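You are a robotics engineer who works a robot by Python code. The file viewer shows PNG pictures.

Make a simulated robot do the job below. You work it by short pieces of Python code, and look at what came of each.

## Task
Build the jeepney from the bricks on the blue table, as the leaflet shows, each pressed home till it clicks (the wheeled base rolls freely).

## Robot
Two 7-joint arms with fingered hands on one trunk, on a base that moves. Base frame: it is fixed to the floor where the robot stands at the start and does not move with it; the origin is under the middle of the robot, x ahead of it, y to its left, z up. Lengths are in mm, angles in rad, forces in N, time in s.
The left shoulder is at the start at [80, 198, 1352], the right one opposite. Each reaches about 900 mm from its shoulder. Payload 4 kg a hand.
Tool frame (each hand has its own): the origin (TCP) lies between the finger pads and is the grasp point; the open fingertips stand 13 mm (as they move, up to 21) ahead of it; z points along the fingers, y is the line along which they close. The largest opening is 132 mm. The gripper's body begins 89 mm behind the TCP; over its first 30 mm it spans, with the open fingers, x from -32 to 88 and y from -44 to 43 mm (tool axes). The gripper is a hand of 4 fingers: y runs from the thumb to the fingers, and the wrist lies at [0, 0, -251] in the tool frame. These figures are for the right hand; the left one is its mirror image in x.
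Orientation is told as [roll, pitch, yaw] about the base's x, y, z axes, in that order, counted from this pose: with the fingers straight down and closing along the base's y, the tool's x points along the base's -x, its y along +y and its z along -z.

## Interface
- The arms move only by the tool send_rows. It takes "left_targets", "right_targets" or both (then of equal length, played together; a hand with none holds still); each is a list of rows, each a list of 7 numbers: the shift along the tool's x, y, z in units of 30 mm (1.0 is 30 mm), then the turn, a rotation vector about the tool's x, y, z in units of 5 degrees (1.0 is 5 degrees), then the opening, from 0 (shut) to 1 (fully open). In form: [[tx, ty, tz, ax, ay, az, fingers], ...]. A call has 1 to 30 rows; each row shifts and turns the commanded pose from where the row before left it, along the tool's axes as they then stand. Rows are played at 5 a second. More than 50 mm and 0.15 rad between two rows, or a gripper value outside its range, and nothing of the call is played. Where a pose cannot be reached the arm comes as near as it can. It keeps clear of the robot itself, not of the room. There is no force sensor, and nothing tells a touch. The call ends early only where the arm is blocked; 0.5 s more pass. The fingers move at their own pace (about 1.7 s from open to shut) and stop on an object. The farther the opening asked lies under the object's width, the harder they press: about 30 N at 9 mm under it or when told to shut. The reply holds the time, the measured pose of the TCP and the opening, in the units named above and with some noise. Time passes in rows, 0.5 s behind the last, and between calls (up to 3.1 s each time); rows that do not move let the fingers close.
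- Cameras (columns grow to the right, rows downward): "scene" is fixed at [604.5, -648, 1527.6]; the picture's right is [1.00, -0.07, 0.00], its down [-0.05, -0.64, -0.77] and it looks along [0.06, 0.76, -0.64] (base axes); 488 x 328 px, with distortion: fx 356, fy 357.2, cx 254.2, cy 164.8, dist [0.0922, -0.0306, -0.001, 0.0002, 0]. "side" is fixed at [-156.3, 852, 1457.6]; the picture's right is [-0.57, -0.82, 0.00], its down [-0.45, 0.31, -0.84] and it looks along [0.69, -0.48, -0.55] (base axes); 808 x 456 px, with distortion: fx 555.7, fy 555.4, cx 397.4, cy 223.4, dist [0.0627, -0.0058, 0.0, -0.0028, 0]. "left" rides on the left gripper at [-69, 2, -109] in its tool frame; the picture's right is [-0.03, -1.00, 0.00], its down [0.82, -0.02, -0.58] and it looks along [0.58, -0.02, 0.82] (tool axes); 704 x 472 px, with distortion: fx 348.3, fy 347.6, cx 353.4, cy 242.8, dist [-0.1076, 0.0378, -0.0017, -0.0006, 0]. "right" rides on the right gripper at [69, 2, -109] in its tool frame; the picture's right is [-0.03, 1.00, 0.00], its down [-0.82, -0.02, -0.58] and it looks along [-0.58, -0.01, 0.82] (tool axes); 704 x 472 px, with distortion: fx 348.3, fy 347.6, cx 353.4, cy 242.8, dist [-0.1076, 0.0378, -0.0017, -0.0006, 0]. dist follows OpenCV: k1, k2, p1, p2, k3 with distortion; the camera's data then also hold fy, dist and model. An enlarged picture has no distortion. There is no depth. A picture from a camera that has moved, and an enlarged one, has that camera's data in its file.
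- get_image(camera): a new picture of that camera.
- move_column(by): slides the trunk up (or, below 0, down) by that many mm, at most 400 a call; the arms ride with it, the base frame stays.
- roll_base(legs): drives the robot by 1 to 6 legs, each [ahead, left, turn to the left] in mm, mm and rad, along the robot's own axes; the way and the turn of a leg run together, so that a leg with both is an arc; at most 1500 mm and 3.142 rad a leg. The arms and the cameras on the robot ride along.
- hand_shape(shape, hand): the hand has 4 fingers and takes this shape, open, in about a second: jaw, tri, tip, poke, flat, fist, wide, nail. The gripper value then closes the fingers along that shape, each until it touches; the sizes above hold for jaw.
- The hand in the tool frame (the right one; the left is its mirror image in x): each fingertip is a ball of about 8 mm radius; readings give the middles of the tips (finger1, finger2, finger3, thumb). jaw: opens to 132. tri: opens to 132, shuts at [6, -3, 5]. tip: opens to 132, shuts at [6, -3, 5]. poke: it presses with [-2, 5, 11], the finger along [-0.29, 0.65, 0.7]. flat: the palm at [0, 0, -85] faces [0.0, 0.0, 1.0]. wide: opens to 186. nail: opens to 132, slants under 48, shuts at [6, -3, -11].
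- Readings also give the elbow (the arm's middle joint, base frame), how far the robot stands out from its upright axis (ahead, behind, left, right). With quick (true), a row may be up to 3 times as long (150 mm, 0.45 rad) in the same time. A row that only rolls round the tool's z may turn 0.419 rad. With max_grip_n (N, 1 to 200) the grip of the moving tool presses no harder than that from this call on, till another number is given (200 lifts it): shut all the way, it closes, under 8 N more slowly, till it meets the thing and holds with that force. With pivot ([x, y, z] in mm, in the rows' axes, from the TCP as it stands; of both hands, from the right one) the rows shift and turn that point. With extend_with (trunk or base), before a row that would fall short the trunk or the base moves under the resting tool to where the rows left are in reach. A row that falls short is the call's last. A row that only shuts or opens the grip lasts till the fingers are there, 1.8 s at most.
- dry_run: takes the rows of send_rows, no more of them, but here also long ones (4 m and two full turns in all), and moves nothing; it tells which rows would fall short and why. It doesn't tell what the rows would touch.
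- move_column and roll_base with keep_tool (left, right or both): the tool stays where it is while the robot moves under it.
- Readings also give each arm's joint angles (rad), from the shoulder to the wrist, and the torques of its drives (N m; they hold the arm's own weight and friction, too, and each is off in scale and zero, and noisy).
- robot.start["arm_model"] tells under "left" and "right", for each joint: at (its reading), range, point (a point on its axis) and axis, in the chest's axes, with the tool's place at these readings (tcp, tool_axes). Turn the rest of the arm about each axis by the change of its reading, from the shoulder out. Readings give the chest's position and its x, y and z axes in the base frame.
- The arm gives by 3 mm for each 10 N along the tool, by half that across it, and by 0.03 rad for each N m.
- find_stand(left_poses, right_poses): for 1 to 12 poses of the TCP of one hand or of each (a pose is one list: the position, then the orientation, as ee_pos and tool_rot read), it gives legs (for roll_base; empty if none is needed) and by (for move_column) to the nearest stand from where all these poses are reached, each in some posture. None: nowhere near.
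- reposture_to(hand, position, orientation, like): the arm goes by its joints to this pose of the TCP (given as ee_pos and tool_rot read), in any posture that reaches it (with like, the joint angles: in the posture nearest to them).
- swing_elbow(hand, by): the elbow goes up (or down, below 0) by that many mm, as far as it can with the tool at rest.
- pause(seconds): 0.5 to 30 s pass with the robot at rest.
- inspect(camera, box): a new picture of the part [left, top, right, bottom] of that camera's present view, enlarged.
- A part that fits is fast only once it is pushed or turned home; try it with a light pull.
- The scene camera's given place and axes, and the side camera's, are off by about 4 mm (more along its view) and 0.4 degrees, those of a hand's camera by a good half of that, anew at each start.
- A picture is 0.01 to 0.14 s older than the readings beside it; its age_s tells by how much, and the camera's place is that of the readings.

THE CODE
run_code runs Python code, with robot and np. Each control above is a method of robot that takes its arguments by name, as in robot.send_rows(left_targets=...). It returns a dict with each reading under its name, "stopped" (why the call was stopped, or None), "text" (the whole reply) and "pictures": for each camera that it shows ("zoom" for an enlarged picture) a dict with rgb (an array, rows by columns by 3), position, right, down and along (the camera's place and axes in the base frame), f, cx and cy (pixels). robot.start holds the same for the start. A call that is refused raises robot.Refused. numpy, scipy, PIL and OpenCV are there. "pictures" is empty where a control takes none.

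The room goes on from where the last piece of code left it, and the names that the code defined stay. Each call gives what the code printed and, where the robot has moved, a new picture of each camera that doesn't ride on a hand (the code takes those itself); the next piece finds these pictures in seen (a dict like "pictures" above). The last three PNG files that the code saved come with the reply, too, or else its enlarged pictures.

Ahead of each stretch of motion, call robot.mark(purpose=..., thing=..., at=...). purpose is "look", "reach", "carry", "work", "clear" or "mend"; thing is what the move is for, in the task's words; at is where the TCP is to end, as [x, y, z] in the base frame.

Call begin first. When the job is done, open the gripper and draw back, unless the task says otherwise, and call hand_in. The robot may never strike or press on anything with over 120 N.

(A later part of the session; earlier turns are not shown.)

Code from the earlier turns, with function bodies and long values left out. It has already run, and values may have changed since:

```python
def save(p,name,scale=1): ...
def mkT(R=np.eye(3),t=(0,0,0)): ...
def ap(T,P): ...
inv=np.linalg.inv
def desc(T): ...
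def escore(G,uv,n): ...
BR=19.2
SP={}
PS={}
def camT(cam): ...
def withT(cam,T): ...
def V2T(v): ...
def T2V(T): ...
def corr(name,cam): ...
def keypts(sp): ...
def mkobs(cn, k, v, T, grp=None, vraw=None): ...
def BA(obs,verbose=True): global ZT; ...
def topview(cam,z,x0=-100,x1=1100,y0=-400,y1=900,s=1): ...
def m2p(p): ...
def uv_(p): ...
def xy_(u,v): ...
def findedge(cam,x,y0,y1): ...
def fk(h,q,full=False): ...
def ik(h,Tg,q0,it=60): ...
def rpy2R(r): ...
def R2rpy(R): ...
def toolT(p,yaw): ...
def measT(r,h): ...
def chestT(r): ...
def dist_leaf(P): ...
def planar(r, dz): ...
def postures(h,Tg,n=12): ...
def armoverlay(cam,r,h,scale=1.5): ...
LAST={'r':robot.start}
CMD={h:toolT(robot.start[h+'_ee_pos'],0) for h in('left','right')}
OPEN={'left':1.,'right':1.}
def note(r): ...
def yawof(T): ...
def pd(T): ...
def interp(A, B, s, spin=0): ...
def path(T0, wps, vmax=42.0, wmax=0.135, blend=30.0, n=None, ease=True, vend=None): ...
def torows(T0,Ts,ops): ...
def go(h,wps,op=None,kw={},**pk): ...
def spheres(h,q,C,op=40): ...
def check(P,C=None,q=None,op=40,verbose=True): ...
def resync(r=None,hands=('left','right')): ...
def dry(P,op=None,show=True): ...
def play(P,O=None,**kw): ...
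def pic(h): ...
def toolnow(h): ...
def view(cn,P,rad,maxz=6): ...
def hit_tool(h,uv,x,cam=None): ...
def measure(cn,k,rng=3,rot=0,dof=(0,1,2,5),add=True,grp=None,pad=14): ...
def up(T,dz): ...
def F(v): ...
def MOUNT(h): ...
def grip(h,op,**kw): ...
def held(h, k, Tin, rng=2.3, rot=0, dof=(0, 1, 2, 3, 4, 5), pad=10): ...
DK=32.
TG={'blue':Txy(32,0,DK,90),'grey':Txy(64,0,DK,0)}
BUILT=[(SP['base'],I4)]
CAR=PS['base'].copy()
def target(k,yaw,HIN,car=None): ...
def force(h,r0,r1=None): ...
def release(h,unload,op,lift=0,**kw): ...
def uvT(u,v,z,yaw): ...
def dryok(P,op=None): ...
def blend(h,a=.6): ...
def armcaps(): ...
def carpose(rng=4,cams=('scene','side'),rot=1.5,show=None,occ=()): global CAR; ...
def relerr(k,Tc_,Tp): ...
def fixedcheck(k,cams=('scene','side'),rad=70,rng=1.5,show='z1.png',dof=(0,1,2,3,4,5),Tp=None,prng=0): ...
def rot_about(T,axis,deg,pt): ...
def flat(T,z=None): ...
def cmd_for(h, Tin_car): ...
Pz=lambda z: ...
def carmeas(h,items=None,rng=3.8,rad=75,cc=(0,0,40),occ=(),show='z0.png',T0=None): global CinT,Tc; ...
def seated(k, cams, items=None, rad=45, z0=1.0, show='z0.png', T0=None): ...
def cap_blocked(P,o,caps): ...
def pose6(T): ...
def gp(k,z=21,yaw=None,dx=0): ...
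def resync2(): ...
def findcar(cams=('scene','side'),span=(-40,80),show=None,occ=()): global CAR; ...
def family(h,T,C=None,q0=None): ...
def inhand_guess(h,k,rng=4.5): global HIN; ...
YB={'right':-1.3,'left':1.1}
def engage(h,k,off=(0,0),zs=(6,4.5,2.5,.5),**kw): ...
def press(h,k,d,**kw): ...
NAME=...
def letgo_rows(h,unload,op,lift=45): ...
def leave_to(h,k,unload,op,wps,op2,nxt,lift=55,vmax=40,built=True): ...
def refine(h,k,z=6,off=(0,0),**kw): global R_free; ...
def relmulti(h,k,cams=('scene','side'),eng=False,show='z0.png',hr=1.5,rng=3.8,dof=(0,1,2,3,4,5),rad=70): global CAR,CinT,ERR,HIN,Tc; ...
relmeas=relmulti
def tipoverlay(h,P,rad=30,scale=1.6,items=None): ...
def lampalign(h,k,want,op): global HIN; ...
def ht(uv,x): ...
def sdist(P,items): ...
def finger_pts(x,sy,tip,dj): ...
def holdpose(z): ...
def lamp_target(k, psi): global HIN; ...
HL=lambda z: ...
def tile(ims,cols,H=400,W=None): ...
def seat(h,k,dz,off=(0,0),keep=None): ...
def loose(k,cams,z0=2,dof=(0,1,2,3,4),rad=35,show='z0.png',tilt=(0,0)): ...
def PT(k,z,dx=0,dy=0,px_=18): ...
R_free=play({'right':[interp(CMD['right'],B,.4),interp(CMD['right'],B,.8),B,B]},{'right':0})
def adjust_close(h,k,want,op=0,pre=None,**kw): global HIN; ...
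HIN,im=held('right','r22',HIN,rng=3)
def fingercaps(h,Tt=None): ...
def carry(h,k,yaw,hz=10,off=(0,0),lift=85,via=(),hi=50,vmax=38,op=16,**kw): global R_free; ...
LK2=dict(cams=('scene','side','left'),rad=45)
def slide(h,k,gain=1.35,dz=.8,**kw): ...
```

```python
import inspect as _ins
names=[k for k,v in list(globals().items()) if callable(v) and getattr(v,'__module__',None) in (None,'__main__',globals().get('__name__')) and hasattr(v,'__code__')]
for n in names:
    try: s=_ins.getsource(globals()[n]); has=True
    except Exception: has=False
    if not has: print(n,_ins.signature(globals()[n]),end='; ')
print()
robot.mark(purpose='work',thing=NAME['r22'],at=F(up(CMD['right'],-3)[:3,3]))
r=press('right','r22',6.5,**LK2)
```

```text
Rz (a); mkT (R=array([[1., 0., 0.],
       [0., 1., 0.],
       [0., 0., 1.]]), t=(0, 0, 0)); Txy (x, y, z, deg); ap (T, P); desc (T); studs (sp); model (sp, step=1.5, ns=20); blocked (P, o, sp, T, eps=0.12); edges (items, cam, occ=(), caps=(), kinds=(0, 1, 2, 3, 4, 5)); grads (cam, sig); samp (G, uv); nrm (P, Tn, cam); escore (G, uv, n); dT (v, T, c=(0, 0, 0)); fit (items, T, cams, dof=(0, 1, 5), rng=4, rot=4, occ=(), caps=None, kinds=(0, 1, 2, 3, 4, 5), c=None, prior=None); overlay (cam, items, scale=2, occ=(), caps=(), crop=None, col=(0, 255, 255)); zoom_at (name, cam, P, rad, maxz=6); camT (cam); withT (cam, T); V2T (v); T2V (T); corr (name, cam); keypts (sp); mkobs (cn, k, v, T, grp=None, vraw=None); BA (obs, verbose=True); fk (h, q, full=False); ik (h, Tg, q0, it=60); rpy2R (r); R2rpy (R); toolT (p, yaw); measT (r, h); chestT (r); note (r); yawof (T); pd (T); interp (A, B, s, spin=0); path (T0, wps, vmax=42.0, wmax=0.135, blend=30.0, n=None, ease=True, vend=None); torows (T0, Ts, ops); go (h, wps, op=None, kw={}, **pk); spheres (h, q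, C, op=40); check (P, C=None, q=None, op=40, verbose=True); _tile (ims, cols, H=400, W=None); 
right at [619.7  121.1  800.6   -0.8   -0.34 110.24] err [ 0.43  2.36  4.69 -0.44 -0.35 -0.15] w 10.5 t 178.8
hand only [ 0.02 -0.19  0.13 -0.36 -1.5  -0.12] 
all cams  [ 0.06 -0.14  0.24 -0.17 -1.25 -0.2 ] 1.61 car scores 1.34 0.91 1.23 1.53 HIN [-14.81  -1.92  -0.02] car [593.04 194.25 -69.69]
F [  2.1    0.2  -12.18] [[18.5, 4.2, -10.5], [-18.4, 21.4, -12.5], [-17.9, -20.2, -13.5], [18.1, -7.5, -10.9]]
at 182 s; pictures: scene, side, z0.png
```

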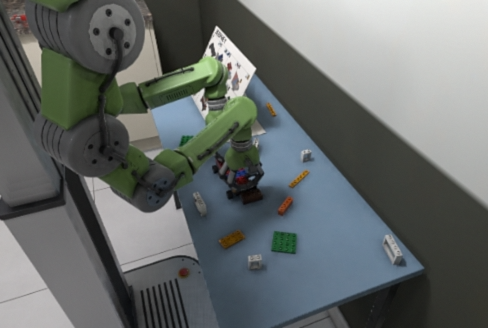

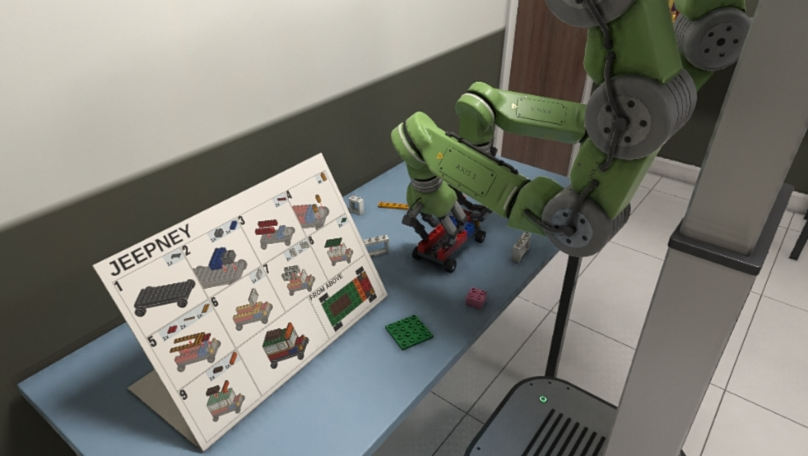

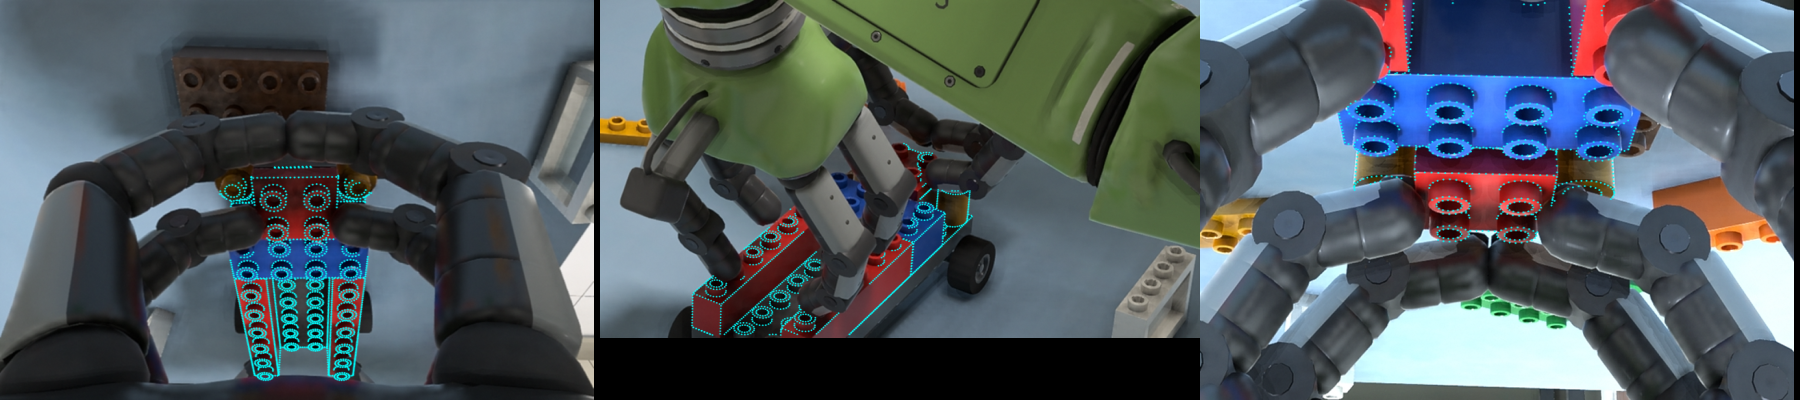

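```python
v1,_=view('left',ap(CAR,[60,0,DK+BR+3]),26);v2,_=view('right',ap(CAR,[76,0,DK+BR+3]),30);v3,_=view('scene',ap(CAR,[76,0,DK+BR+3]),40)
save(tile([v1['rgb'],v2['rgb'],v3['rgb']],3,450,650),'z0.png')
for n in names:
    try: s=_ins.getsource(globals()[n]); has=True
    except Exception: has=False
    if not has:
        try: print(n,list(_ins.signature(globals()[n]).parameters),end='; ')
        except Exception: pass
```

```text
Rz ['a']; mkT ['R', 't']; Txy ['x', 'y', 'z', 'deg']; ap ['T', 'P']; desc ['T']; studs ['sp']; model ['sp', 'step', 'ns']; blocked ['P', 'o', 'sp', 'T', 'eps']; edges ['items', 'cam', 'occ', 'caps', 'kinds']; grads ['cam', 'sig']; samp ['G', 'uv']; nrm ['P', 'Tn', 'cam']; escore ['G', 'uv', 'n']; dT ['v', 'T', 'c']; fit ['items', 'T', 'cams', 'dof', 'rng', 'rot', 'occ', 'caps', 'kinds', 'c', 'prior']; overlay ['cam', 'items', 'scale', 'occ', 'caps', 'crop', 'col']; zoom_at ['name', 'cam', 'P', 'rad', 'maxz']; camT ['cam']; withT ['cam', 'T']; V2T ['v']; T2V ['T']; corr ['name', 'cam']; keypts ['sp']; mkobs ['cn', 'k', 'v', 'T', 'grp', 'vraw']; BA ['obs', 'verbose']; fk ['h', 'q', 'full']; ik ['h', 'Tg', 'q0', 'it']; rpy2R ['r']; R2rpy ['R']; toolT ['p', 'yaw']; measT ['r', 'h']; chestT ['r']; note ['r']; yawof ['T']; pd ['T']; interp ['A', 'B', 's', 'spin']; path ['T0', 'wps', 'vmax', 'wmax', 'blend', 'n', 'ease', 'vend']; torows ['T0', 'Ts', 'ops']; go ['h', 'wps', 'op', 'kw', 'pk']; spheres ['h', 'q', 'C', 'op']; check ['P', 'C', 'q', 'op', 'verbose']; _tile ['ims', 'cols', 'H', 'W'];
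at 185 s; pictures: z0.png
```

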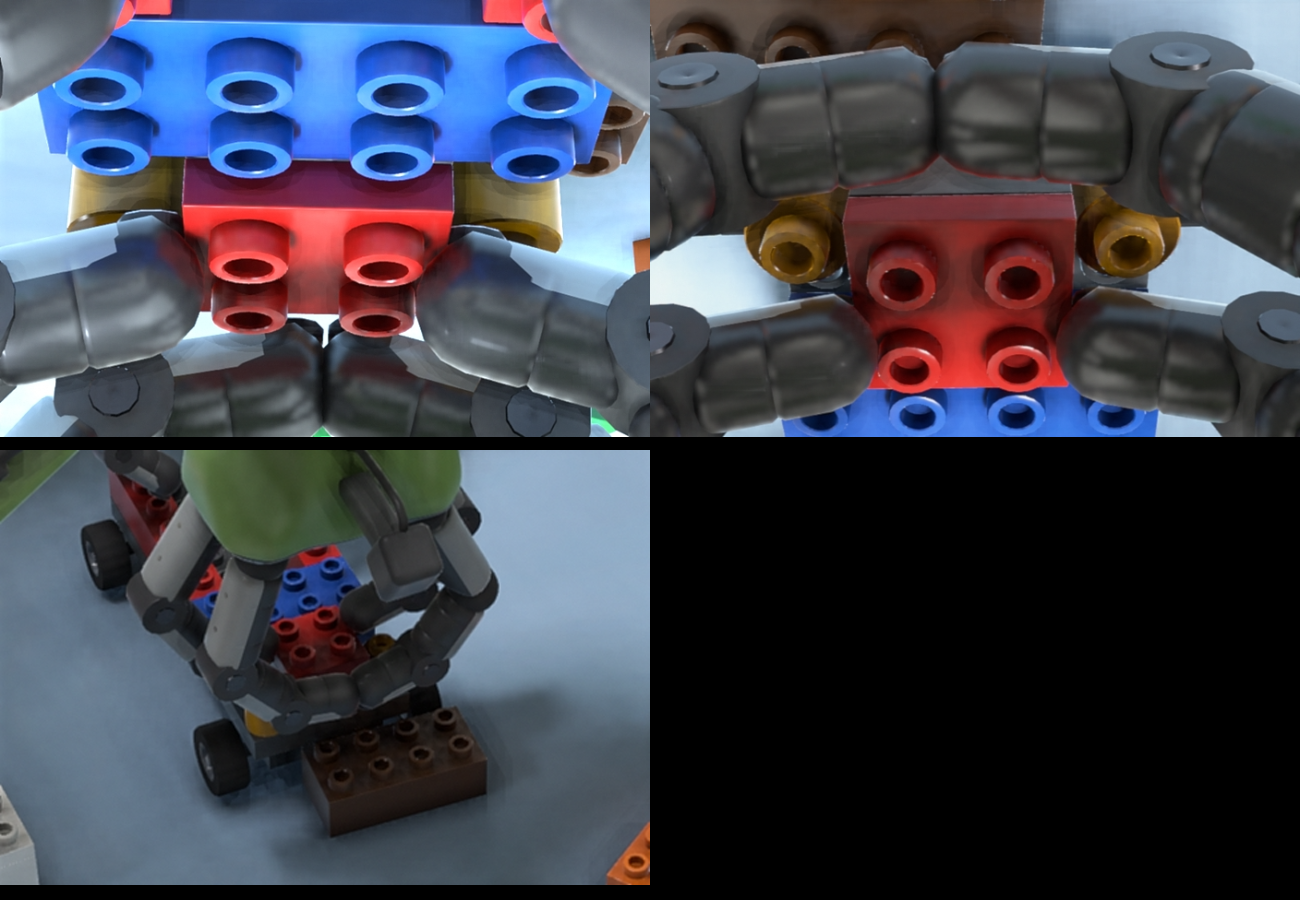

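```python
r=press('right','r22',2.6,**LK2)
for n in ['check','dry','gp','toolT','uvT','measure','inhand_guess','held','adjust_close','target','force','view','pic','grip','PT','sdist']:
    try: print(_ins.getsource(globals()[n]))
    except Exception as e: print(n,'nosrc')
```

```text
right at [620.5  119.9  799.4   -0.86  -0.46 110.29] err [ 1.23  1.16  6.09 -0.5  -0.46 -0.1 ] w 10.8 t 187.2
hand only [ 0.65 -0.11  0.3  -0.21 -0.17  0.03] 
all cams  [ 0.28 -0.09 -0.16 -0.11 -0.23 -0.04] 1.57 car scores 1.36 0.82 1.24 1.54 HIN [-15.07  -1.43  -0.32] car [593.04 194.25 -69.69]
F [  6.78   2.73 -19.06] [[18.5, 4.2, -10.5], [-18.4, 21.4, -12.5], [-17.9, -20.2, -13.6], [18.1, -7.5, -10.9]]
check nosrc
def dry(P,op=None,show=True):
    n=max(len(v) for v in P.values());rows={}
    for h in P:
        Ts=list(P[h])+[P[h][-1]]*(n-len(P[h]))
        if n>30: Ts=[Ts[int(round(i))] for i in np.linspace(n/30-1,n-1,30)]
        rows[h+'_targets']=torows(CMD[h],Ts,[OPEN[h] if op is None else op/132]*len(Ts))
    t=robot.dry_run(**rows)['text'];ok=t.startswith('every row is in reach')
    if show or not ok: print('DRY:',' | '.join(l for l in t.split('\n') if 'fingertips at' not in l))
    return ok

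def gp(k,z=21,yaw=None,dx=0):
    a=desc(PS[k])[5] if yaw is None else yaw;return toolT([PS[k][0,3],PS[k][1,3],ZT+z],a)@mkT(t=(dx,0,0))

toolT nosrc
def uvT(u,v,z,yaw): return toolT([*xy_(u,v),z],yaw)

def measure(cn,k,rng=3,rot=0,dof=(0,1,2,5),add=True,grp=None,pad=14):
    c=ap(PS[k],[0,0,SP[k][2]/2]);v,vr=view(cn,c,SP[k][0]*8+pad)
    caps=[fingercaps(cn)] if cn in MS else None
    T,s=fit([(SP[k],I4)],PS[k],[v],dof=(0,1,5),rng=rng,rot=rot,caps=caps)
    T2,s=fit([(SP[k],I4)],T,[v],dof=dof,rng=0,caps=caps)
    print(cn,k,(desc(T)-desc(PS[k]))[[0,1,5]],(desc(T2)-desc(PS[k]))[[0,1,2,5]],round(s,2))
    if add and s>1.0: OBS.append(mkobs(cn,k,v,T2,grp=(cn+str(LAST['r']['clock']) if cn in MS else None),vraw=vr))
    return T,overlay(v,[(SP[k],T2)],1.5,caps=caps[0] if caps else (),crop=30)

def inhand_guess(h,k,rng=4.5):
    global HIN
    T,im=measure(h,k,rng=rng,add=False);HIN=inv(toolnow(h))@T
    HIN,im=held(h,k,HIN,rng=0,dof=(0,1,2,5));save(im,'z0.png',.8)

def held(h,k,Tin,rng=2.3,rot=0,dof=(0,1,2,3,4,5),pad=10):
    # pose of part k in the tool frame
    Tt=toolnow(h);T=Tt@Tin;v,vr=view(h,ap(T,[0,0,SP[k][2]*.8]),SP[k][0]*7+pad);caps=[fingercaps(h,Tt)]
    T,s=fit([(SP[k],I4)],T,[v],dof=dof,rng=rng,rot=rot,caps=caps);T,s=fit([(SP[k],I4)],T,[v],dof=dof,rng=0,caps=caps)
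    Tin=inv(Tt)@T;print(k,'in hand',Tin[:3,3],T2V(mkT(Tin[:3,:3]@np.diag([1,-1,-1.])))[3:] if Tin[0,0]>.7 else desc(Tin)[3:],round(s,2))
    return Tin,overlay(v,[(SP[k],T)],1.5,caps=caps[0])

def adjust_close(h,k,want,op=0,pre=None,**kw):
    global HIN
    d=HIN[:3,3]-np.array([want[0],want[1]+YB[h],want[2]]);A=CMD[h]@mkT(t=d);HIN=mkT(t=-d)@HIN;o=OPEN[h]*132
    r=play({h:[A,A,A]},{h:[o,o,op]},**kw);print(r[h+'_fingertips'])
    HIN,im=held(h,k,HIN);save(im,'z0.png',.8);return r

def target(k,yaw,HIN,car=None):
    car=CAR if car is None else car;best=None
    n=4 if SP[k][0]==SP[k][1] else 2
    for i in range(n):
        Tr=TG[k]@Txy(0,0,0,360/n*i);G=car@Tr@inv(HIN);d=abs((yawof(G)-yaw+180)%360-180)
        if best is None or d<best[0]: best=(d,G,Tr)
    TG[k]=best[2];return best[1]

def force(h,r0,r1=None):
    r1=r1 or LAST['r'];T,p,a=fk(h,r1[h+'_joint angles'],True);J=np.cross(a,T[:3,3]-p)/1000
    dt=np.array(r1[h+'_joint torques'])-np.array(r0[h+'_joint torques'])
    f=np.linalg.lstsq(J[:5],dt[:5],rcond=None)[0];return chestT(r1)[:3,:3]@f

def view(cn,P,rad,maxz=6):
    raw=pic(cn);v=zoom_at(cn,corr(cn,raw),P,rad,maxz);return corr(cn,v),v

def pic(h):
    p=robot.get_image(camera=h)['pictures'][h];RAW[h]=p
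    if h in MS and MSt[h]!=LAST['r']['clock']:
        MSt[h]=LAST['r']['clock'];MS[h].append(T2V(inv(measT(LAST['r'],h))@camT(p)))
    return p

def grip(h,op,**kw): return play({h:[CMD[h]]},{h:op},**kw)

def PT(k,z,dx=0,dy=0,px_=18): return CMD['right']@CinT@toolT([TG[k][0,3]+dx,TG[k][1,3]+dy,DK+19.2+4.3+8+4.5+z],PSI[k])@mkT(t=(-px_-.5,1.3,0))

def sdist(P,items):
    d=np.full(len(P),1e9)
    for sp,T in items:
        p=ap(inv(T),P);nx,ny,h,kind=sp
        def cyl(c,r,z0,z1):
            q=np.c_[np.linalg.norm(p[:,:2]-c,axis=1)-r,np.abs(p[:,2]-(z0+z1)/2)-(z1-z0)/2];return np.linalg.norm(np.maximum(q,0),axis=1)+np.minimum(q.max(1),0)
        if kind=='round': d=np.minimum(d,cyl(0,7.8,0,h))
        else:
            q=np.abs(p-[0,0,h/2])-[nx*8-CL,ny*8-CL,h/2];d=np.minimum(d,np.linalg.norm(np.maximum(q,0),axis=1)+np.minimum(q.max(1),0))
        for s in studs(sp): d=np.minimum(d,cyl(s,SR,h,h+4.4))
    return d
at 191 s; pictures: scene, side, z0.png
```

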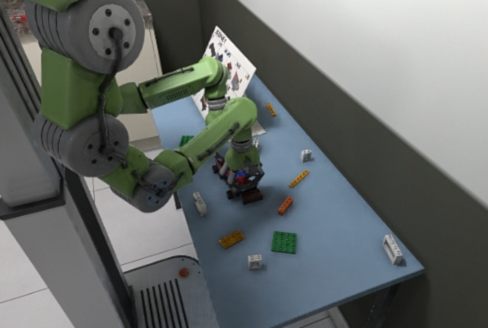

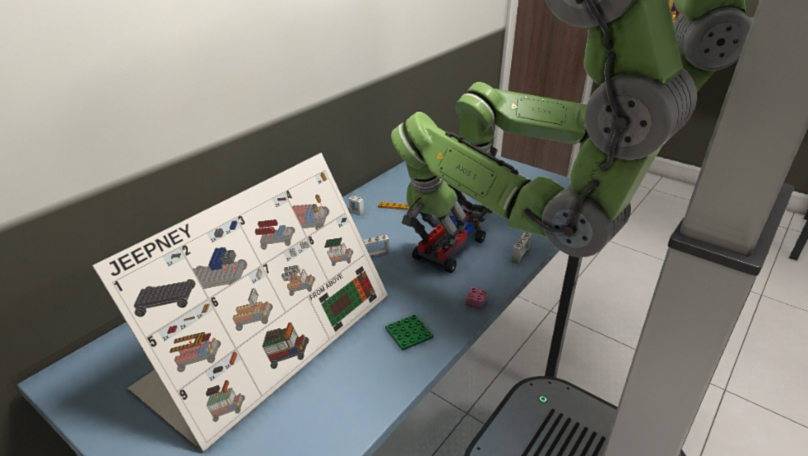

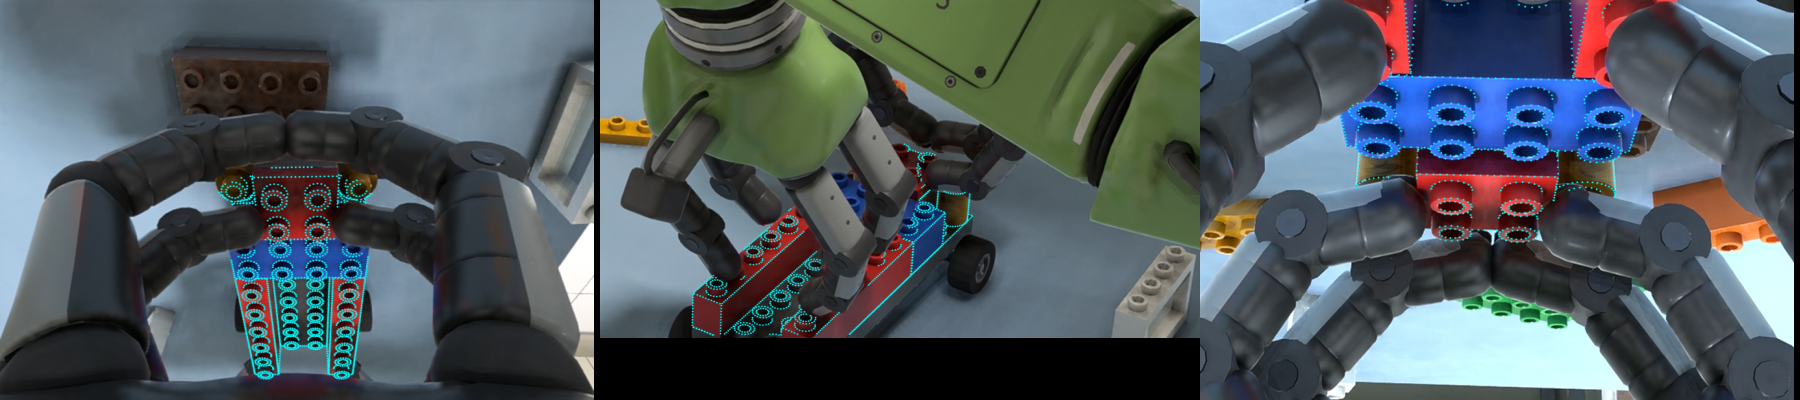

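```python
BUILT.append((SP['r22'],TG['r22']))
print(LAST['r']['text'][:1500])
for h in('left','right'): print(h,pd(CMD[h]),uv_(CMD[h][:2,3]) if True else '',OPEN[h]*132)
print(pd(inv(CAR)@CMD['left']),pd(holdpose(0)))
print(NAME)
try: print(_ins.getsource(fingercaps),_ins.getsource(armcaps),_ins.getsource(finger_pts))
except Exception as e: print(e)
```

```text
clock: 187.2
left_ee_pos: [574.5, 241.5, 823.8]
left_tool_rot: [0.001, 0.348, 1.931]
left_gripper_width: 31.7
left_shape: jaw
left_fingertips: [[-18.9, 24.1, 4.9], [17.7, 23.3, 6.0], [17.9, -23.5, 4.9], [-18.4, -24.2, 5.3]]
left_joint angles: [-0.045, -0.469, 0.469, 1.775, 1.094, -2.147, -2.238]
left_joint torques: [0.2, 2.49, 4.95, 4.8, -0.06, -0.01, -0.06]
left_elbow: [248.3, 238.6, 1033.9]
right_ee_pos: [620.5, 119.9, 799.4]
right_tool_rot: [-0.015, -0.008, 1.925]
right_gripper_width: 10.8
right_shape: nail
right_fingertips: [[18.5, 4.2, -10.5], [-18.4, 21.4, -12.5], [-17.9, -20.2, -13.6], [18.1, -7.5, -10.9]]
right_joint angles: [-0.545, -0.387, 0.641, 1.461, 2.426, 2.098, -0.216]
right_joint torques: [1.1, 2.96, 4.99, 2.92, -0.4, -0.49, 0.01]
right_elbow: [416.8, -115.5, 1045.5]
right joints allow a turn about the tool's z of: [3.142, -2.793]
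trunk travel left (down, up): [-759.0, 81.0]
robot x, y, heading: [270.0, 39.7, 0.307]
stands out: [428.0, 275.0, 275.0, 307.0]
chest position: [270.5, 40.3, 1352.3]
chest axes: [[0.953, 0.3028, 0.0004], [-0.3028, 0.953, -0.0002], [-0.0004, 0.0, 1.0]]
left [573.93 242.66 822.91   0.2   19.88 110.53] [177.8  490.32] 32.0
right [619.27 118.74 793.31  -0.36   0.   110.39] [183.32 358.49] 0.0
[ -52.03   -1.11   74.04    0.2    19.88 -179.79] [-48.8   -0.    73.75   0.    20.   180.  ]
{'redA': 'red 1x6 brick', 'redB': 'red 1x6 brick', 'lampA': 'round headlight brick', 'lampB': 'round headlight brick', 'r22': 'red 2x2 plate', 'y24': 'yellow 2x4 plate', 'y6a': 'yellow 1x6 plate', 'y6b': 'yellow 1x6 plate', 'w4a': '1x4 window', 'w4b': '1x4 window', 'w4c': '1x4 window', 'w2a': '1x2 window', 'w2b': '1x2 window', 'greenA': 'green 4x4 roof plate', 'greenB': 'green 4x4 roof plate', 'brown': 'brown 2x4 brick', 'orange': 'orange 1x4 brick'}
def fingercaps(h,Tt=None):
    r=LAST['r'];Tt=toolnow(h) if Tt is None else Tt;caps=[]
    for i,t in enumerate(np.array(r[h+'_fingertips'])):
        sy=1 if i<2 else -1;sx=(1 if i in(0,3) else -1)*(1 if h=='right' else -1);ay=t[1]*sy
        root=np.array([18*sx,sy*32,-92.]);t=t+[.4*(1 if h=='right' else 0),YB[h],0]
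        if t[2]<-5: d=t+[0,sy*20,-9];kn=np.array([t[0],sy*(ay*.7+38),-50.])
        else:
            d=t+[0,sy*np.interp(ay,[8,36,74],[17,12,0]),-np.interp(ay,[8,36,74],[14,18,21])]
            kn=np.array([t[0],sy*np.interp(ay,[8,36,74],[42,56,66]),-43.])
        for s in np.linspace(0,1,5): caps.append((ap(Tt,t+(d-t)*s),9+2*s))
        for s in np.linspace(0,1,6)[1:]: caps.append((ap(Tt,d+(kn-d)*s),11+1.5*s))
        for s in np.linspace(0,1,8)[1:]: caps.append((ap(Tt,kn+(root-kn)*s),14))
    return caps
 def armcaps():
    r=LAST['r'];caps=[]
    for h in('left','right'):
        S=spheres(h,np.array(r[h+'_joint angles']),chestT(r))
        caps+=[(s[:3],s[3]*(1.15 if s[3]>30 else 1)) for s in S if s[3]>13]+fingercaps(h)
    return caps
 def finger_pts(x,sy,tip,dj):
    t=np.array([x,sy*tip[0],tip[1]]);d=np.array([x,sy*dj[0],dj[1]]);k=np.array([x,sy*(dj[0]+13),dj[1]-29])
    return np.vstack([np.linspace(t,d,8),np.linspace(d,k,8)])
at 191 s; pictures: none, as the robot has not moved
```

```python
h='right'
Ts,ops,A,B=letgo_rows(h,8.5,42,55)
udir=np.r_[np.array(xy_(1,0))-np.array(xy_(0,0)),0]
G24=gp('y24',-1.4,120,-18.8)
H24=mkT(t=udir*130)@up(G24,95)
rest=path(A,[B,H24],vmax=30)
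L0=CMD['left'];cx=CAR[:3,0];L1=mkT(t=-35*cx)@L0
CARn=CAR@mkT(t=(-35,0,0))
LH=CARn@mkT(t=(-84,0,0))@holdpose(50)
ss=[0,0,.06,.22,.5,.78,.94,1,1,1]
Lp=[interp(L0,L1,s) for s in ss]+[up(L1,1),up(L1,2.5),up(L1,6)]+path(up(L1,6),[up(L1,30),LH],vmax=25)
P={'right':rest,'left':Lp};P['right']=rest+[rest[-1]]*(len(Lp)-len(rest))
print(len(rest),len(Lp));check(P,op=42);print(dry({'right':Ts+rest}),dry({'left':Lp}))
print(pd(LH),uv_(LH[:2,3]))
```

```text
7 19
{'leaf': 41.52, 'wall': 261.99, 'arms': 74.12, 'ik': 0.02, 'j7': 2.32} {'right': array([-0.14, -0.47,  0.84,  1.43,  2.33,  2.26, -0.89]), 'left': array([ 0.38, -0.51,  0.68,  1.72,  1.45, -2.63, -2.26])}
DRY: every row is in reach
DRY: every row is in reach
True True
[534.79 351.61 872.62   0.    20.   110.31] [173.63 606.02]
at 193 s; pictures: scene, side
```

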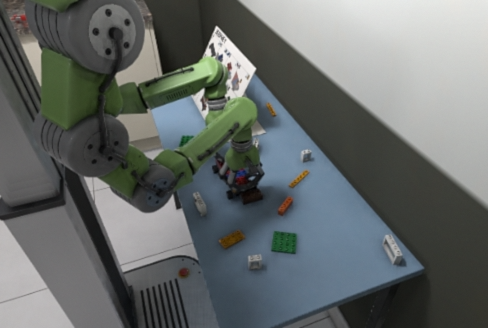

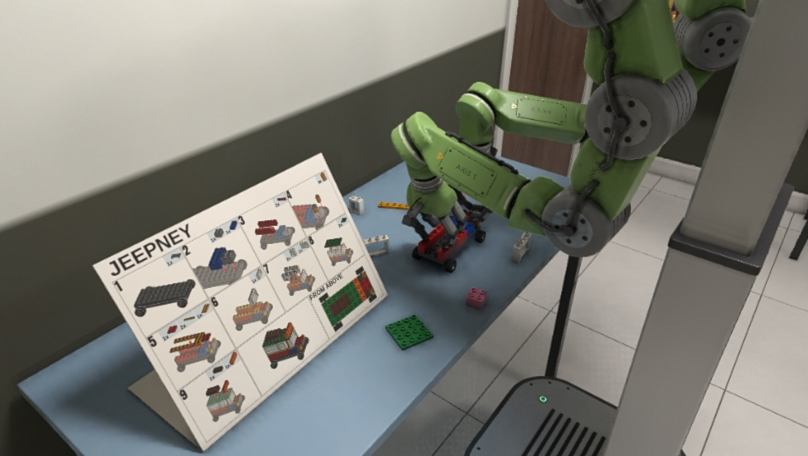

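```python
robot.mark(purpose='clear',thing=NAME['r22'],at=F(B[:3,3]))
play({'right':Ts},{'right':ops})
robot.mark(purpose='work',thing='wheeled base (drawn clear of the brown brick)',at=F(L1[:3,3]))
n=len(Lp);restn=path(A,[B,H24],n=10)
play({'right':restn[:10],'left':Lp[:10]},{'right':[42,42,42,74]})
robot.mark(purpose='clear',thing='wheeled base',at=F(LH[:3,3]))
r=play({'left':Lp[10:]})
CAR=CARn.copy();carpose(rng=4,cams=('scene','side','left'),show='z0.png')
print(r['right_fingertips'] if 'right_fingertips' in r else '')
```

```text
right at [620.5  118.5  817.6   -0.4   -0.06 110.29] err [ 1.23 -0.24 -0.21 -0.04 -0.06 -0.1 ] w 39.7 t 196.1
right at [698.7   16.3  842.8    0.11  -0.4  119.86] err [ 1.76  0.37  0.4   0.11 -0.4  -0.14] w 72.9 t 198.6
left at [562.2  275.1  824.3    0.34  19.94 110.7 ] err [ 0.42 -0.38  1.39  0.15  0.06  0.17] w 31.3 t 198.6
left at [533.6  350.9  872.2    0.17  20.   110.58] err [-1.19 -0.71 -0.42  0.17 -0.    0.27] w 30.7 t 200.8
car [581.02 227.21 -69.34] moved [-0.08  0.17  0.35] 1.01
[[18.5, 45.2, 4.5], [-18.6, 45.0, 5.4], [-17.5, -44.8, 4.8], [18.6, -44.7, 4.6]]
at 201 s; pictures: scene, side, z0.png
```

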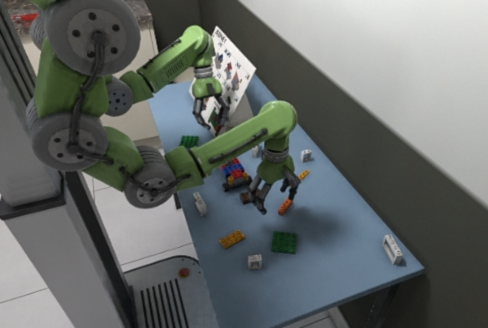

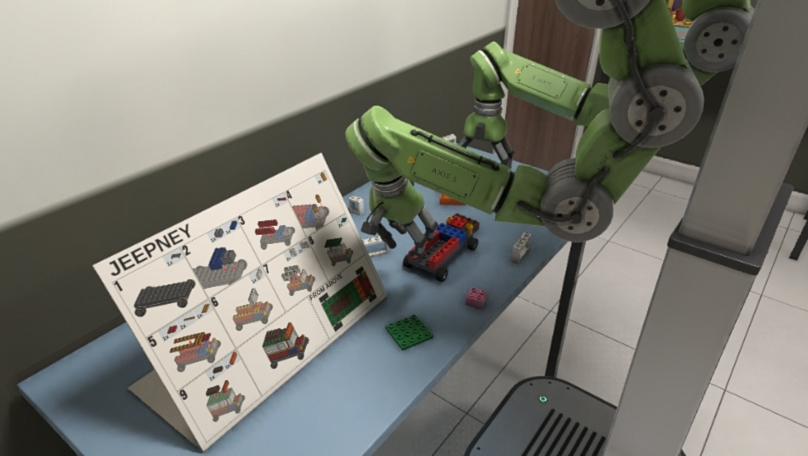

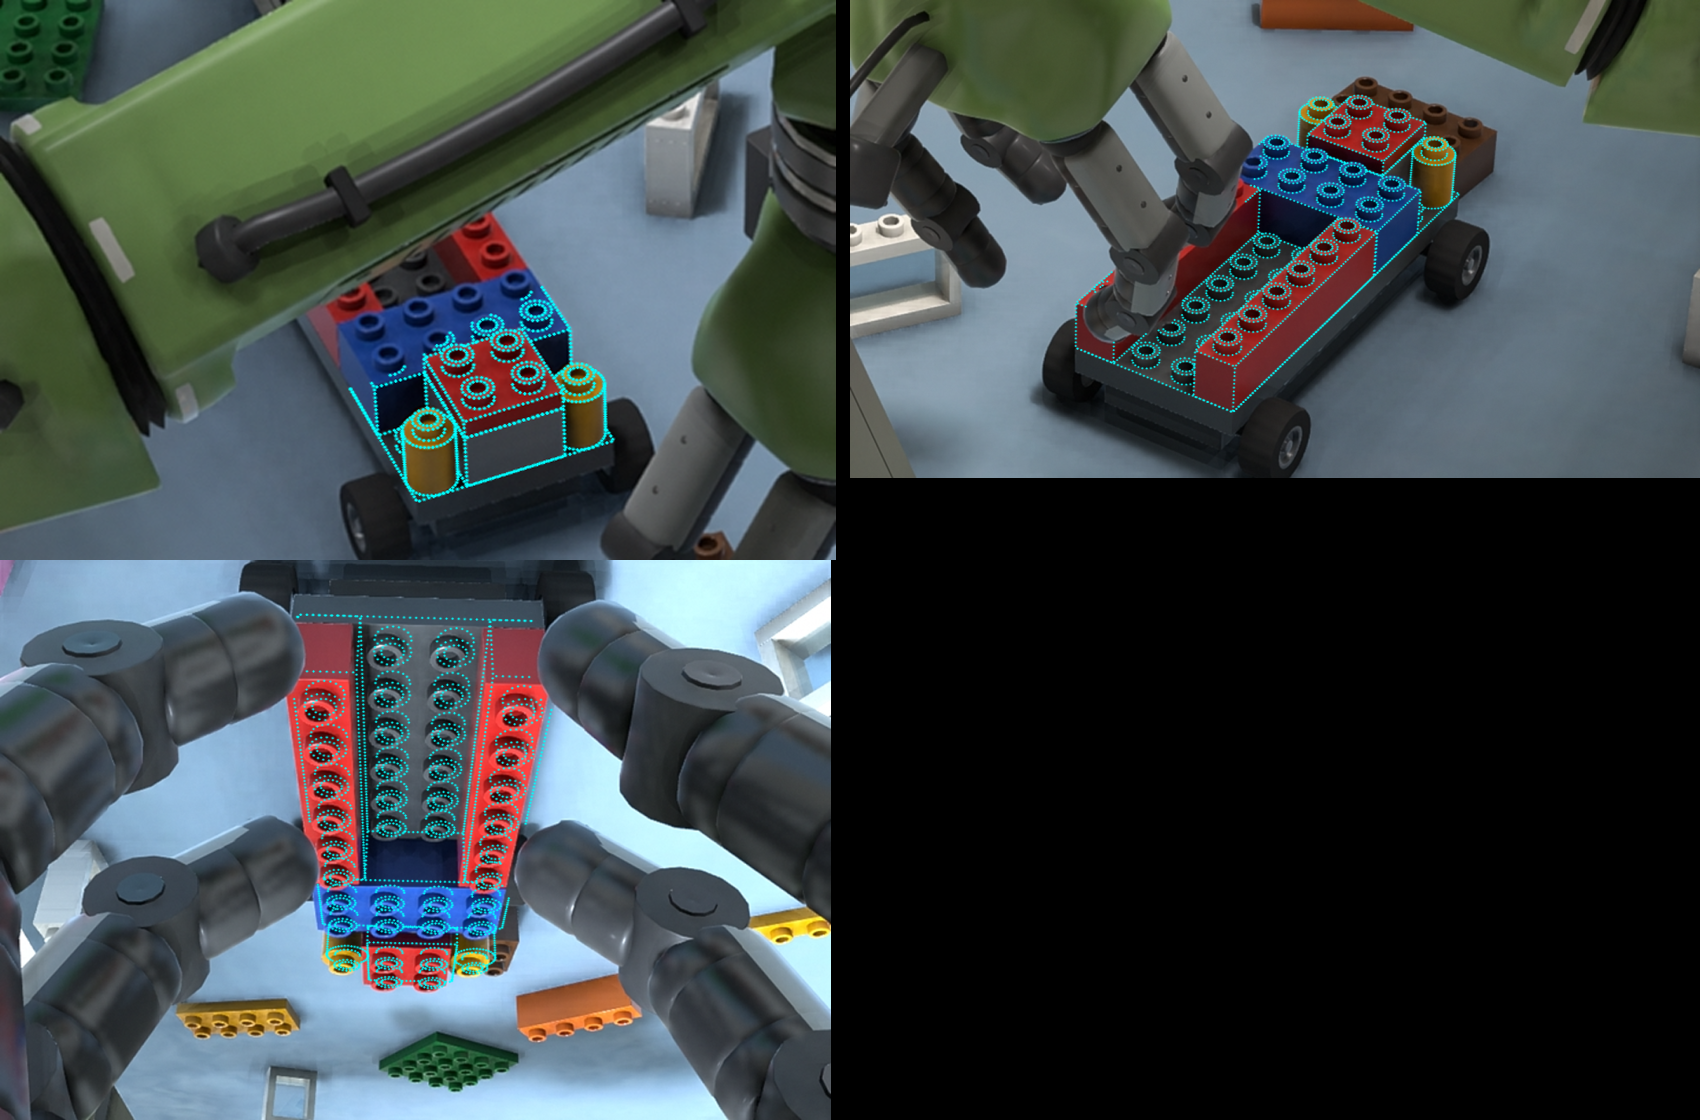

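```python
robot.mark(purpose='reach',thing=NAME['y24'],at=F(G24[:3,3]))
r=note(robot.roll_base(legs=[[-130,0,0]],keep_tool='left'));print(r['stopped'],r['robot x, y, heading'])
resync2()
for h in('left','right'): print(h,pd(CMD[h]))
T,im=measure('right','y24',add=False,rng=4);save(im,'z0.png',.8)
P={'right':path(CMD['right'],[up(G24,16.5+26)],n=4)};check(P,op=64);print(dry(P))
```

```text
None [148.5, 1.1, 0.308]
left [535.12 349.55 871.56   0.19  19.97 110.66]
right [573.74 -22.49 843.01   0.09  -0.27 119.92]
right y24 [0.59 1.78 0.09] [0.71 1.59 0.94 0.12] 1.27
{'leaf': 379.23, 'wall': 383.88, 'arms': 275.64, 'ik': 0.0, 'j7': 0.87} {'right': array([-0.14, -0.42,  0.69,  1.39,  2.45,  2.05, -0.77])}
DRY: every row is in reach
True
at 204 s; pictures: scene, side, z0.png
```

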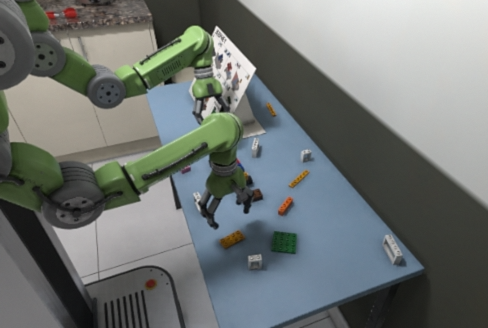

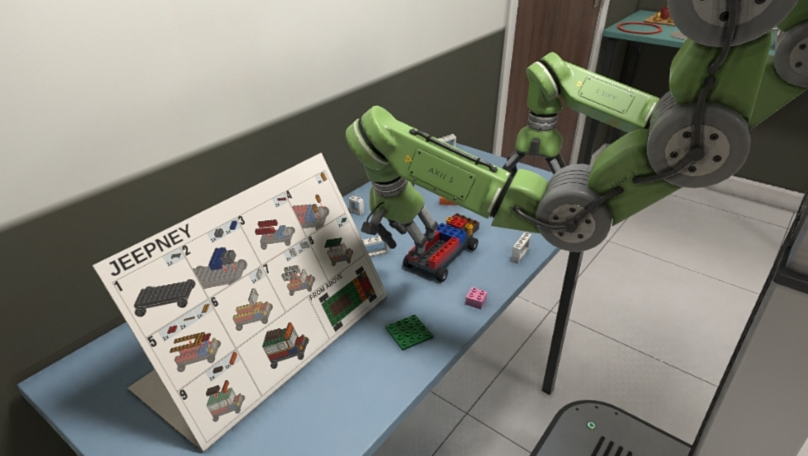

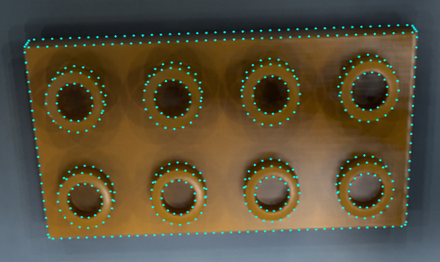

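```python
PS['y24']=T
a=desc(PS['y24'])[5]+90
P={'right':path(CMD['right'],[gp('y24',36,a,-18.8)],n=4)}
r=play(P,{'right':62});print(r['right_fingertips'])
inhand_guess('right','y24')
v1,_=view('right',ap(toolnow('right'),[18,0,5]),70);v2,_=view('scene',ap(toolnow('right'),[0,0,0]),70)
save(tile([v1['rgb'],v2['rgb']],2,520,780),'z1.png')
```

```text
right at [572.6  -21.5  786.4   -0.06   0.11 120.44] err [-0.95  0.39  1.6  -0.06  0.11 -0.04] w 62.0 t 206.1
[[17.3, 38.9, -2.0], [-18.2, 39.6, -2.2], [-18.4, -39.1, -1.5], [19.0, -38.4, -2.7]]
right y24 [-0.32  0.39 -0.16] [-0.14  0.09  1.06 -0.13] 1.17
y24 in hand [19.72 -0.05 37.25] [-179.94   -0.08  -90.06] 1.3
at 206 s; pictures: scene, side, z0.png, z1.png
```

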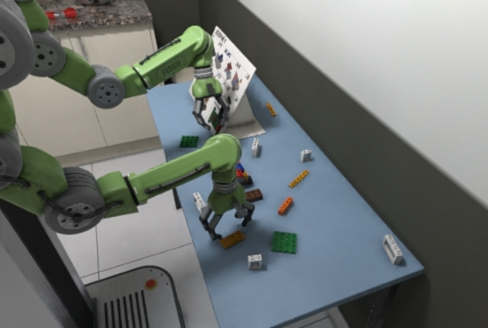

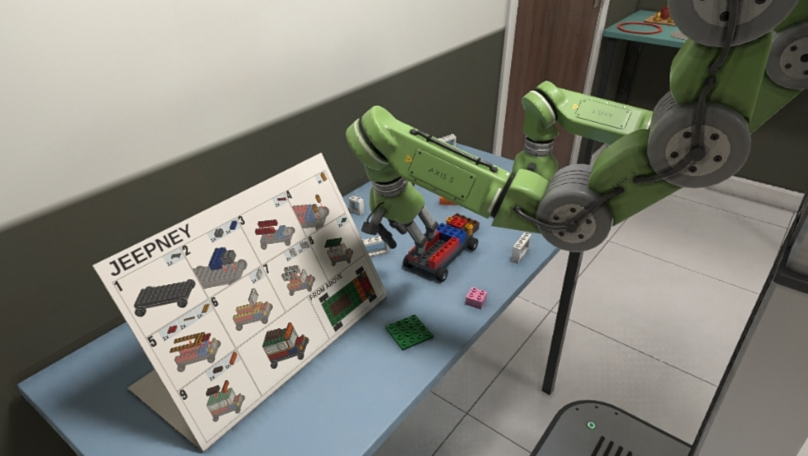

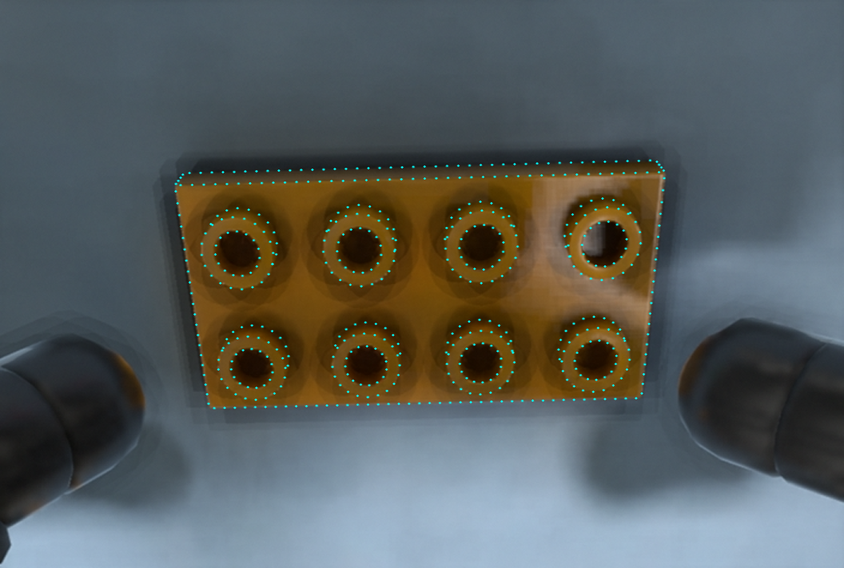

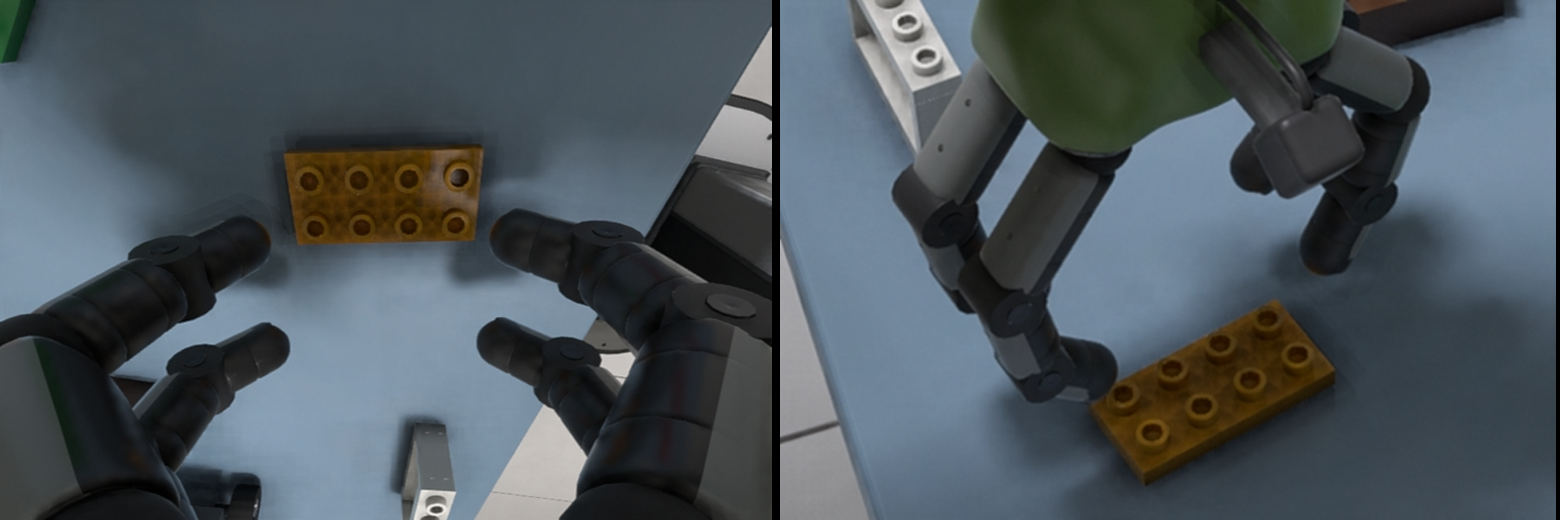

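```python
def shift_to(h,want,n=2,op=None,**kw):
    global HIN
    d=HIN[:3,3]-np.array([want[0],want[1]+YB[h],want[2]]);A0=CMD[h];A=A0@mkT(t=d);HIN=mkT(t=-d)@HIN
    return play({h:[interp(A0,A,s) for s in np.linspace(0,1,n+1)[1:]]},None if op is None else {h:op},**kw)
r=shift_to('right',(18.8,0,17),2,58);print(r['right_fingertips'])
HIN,im=held('right','y24',HIN,dof=(0,1,2,5));save(tipoverlay('right',ap(toolnow('right'),[18,0,8]),48,1.4),'z0.png')
```

```text
right at [573.1  -22.7  766.2    0.06   0.11 120.44] err [ 0.17  0.62  1.65  0.06  0.11 -0.04] w 58.3 t 206.9
[[18.1, 34.0, -3.8], [-18.1, 34.2, -4.6], [-17.9, -34.1, -3.8], [18.7, -34.9, -3.5]]
y24 in hand [18.41 -1.85 16.74] [-179.94   -0.08  -90.07] 1.2
at 207 s; pictures: scene, side, z0.png
```

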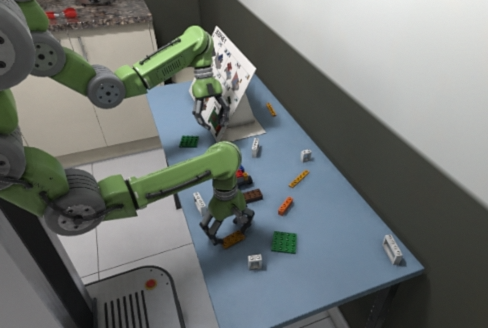

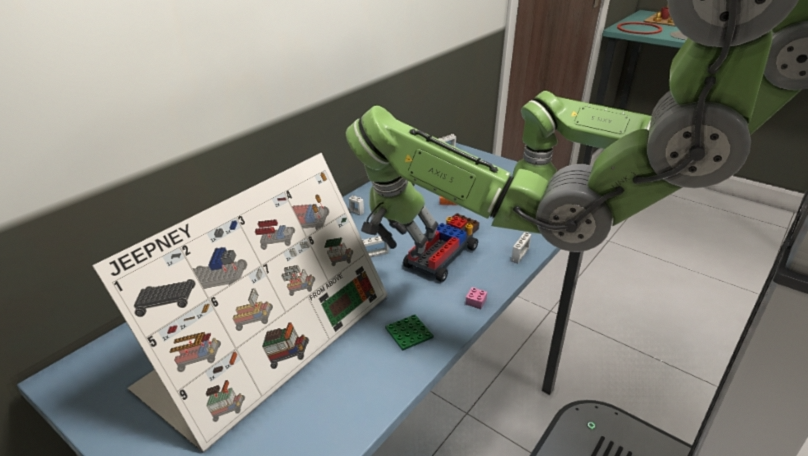

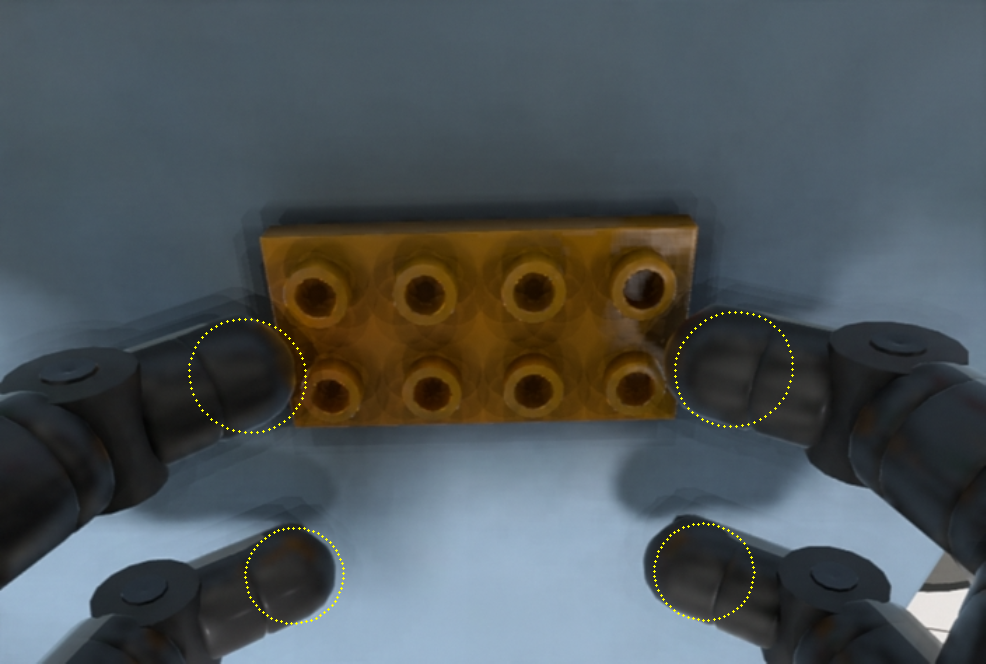

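```python
g=robot.get_image(camera='right');print({k:g[k] for k in g if k.startswith('right_f') or k.startswith('right_g')},list(g.keys()))
Tt=toolnow('right')
v1,_=view('right',ap(Tt,[18,40,-10]),26);v2,_=view('right',ap(Tt,[18,-40,-10]),26);v3,_=view('scene',ap(Tt,[18,0,-5]),45);v4,_=view('left',ap(Tt,[0,0,-5]),60)
save(tile([v1['rgb'],v2['rgb'],v3['rgb'],v4['rgb']],2,472,704),'z0.png')
print(v1['rgb'].shape,v3['rgb'].shape)
```

```text
{} ['stopped', 'text', 'taken', 'pictures']
(474, 704, 3) (327, 488, 3)
at 207 s; pictures: z0.png
```

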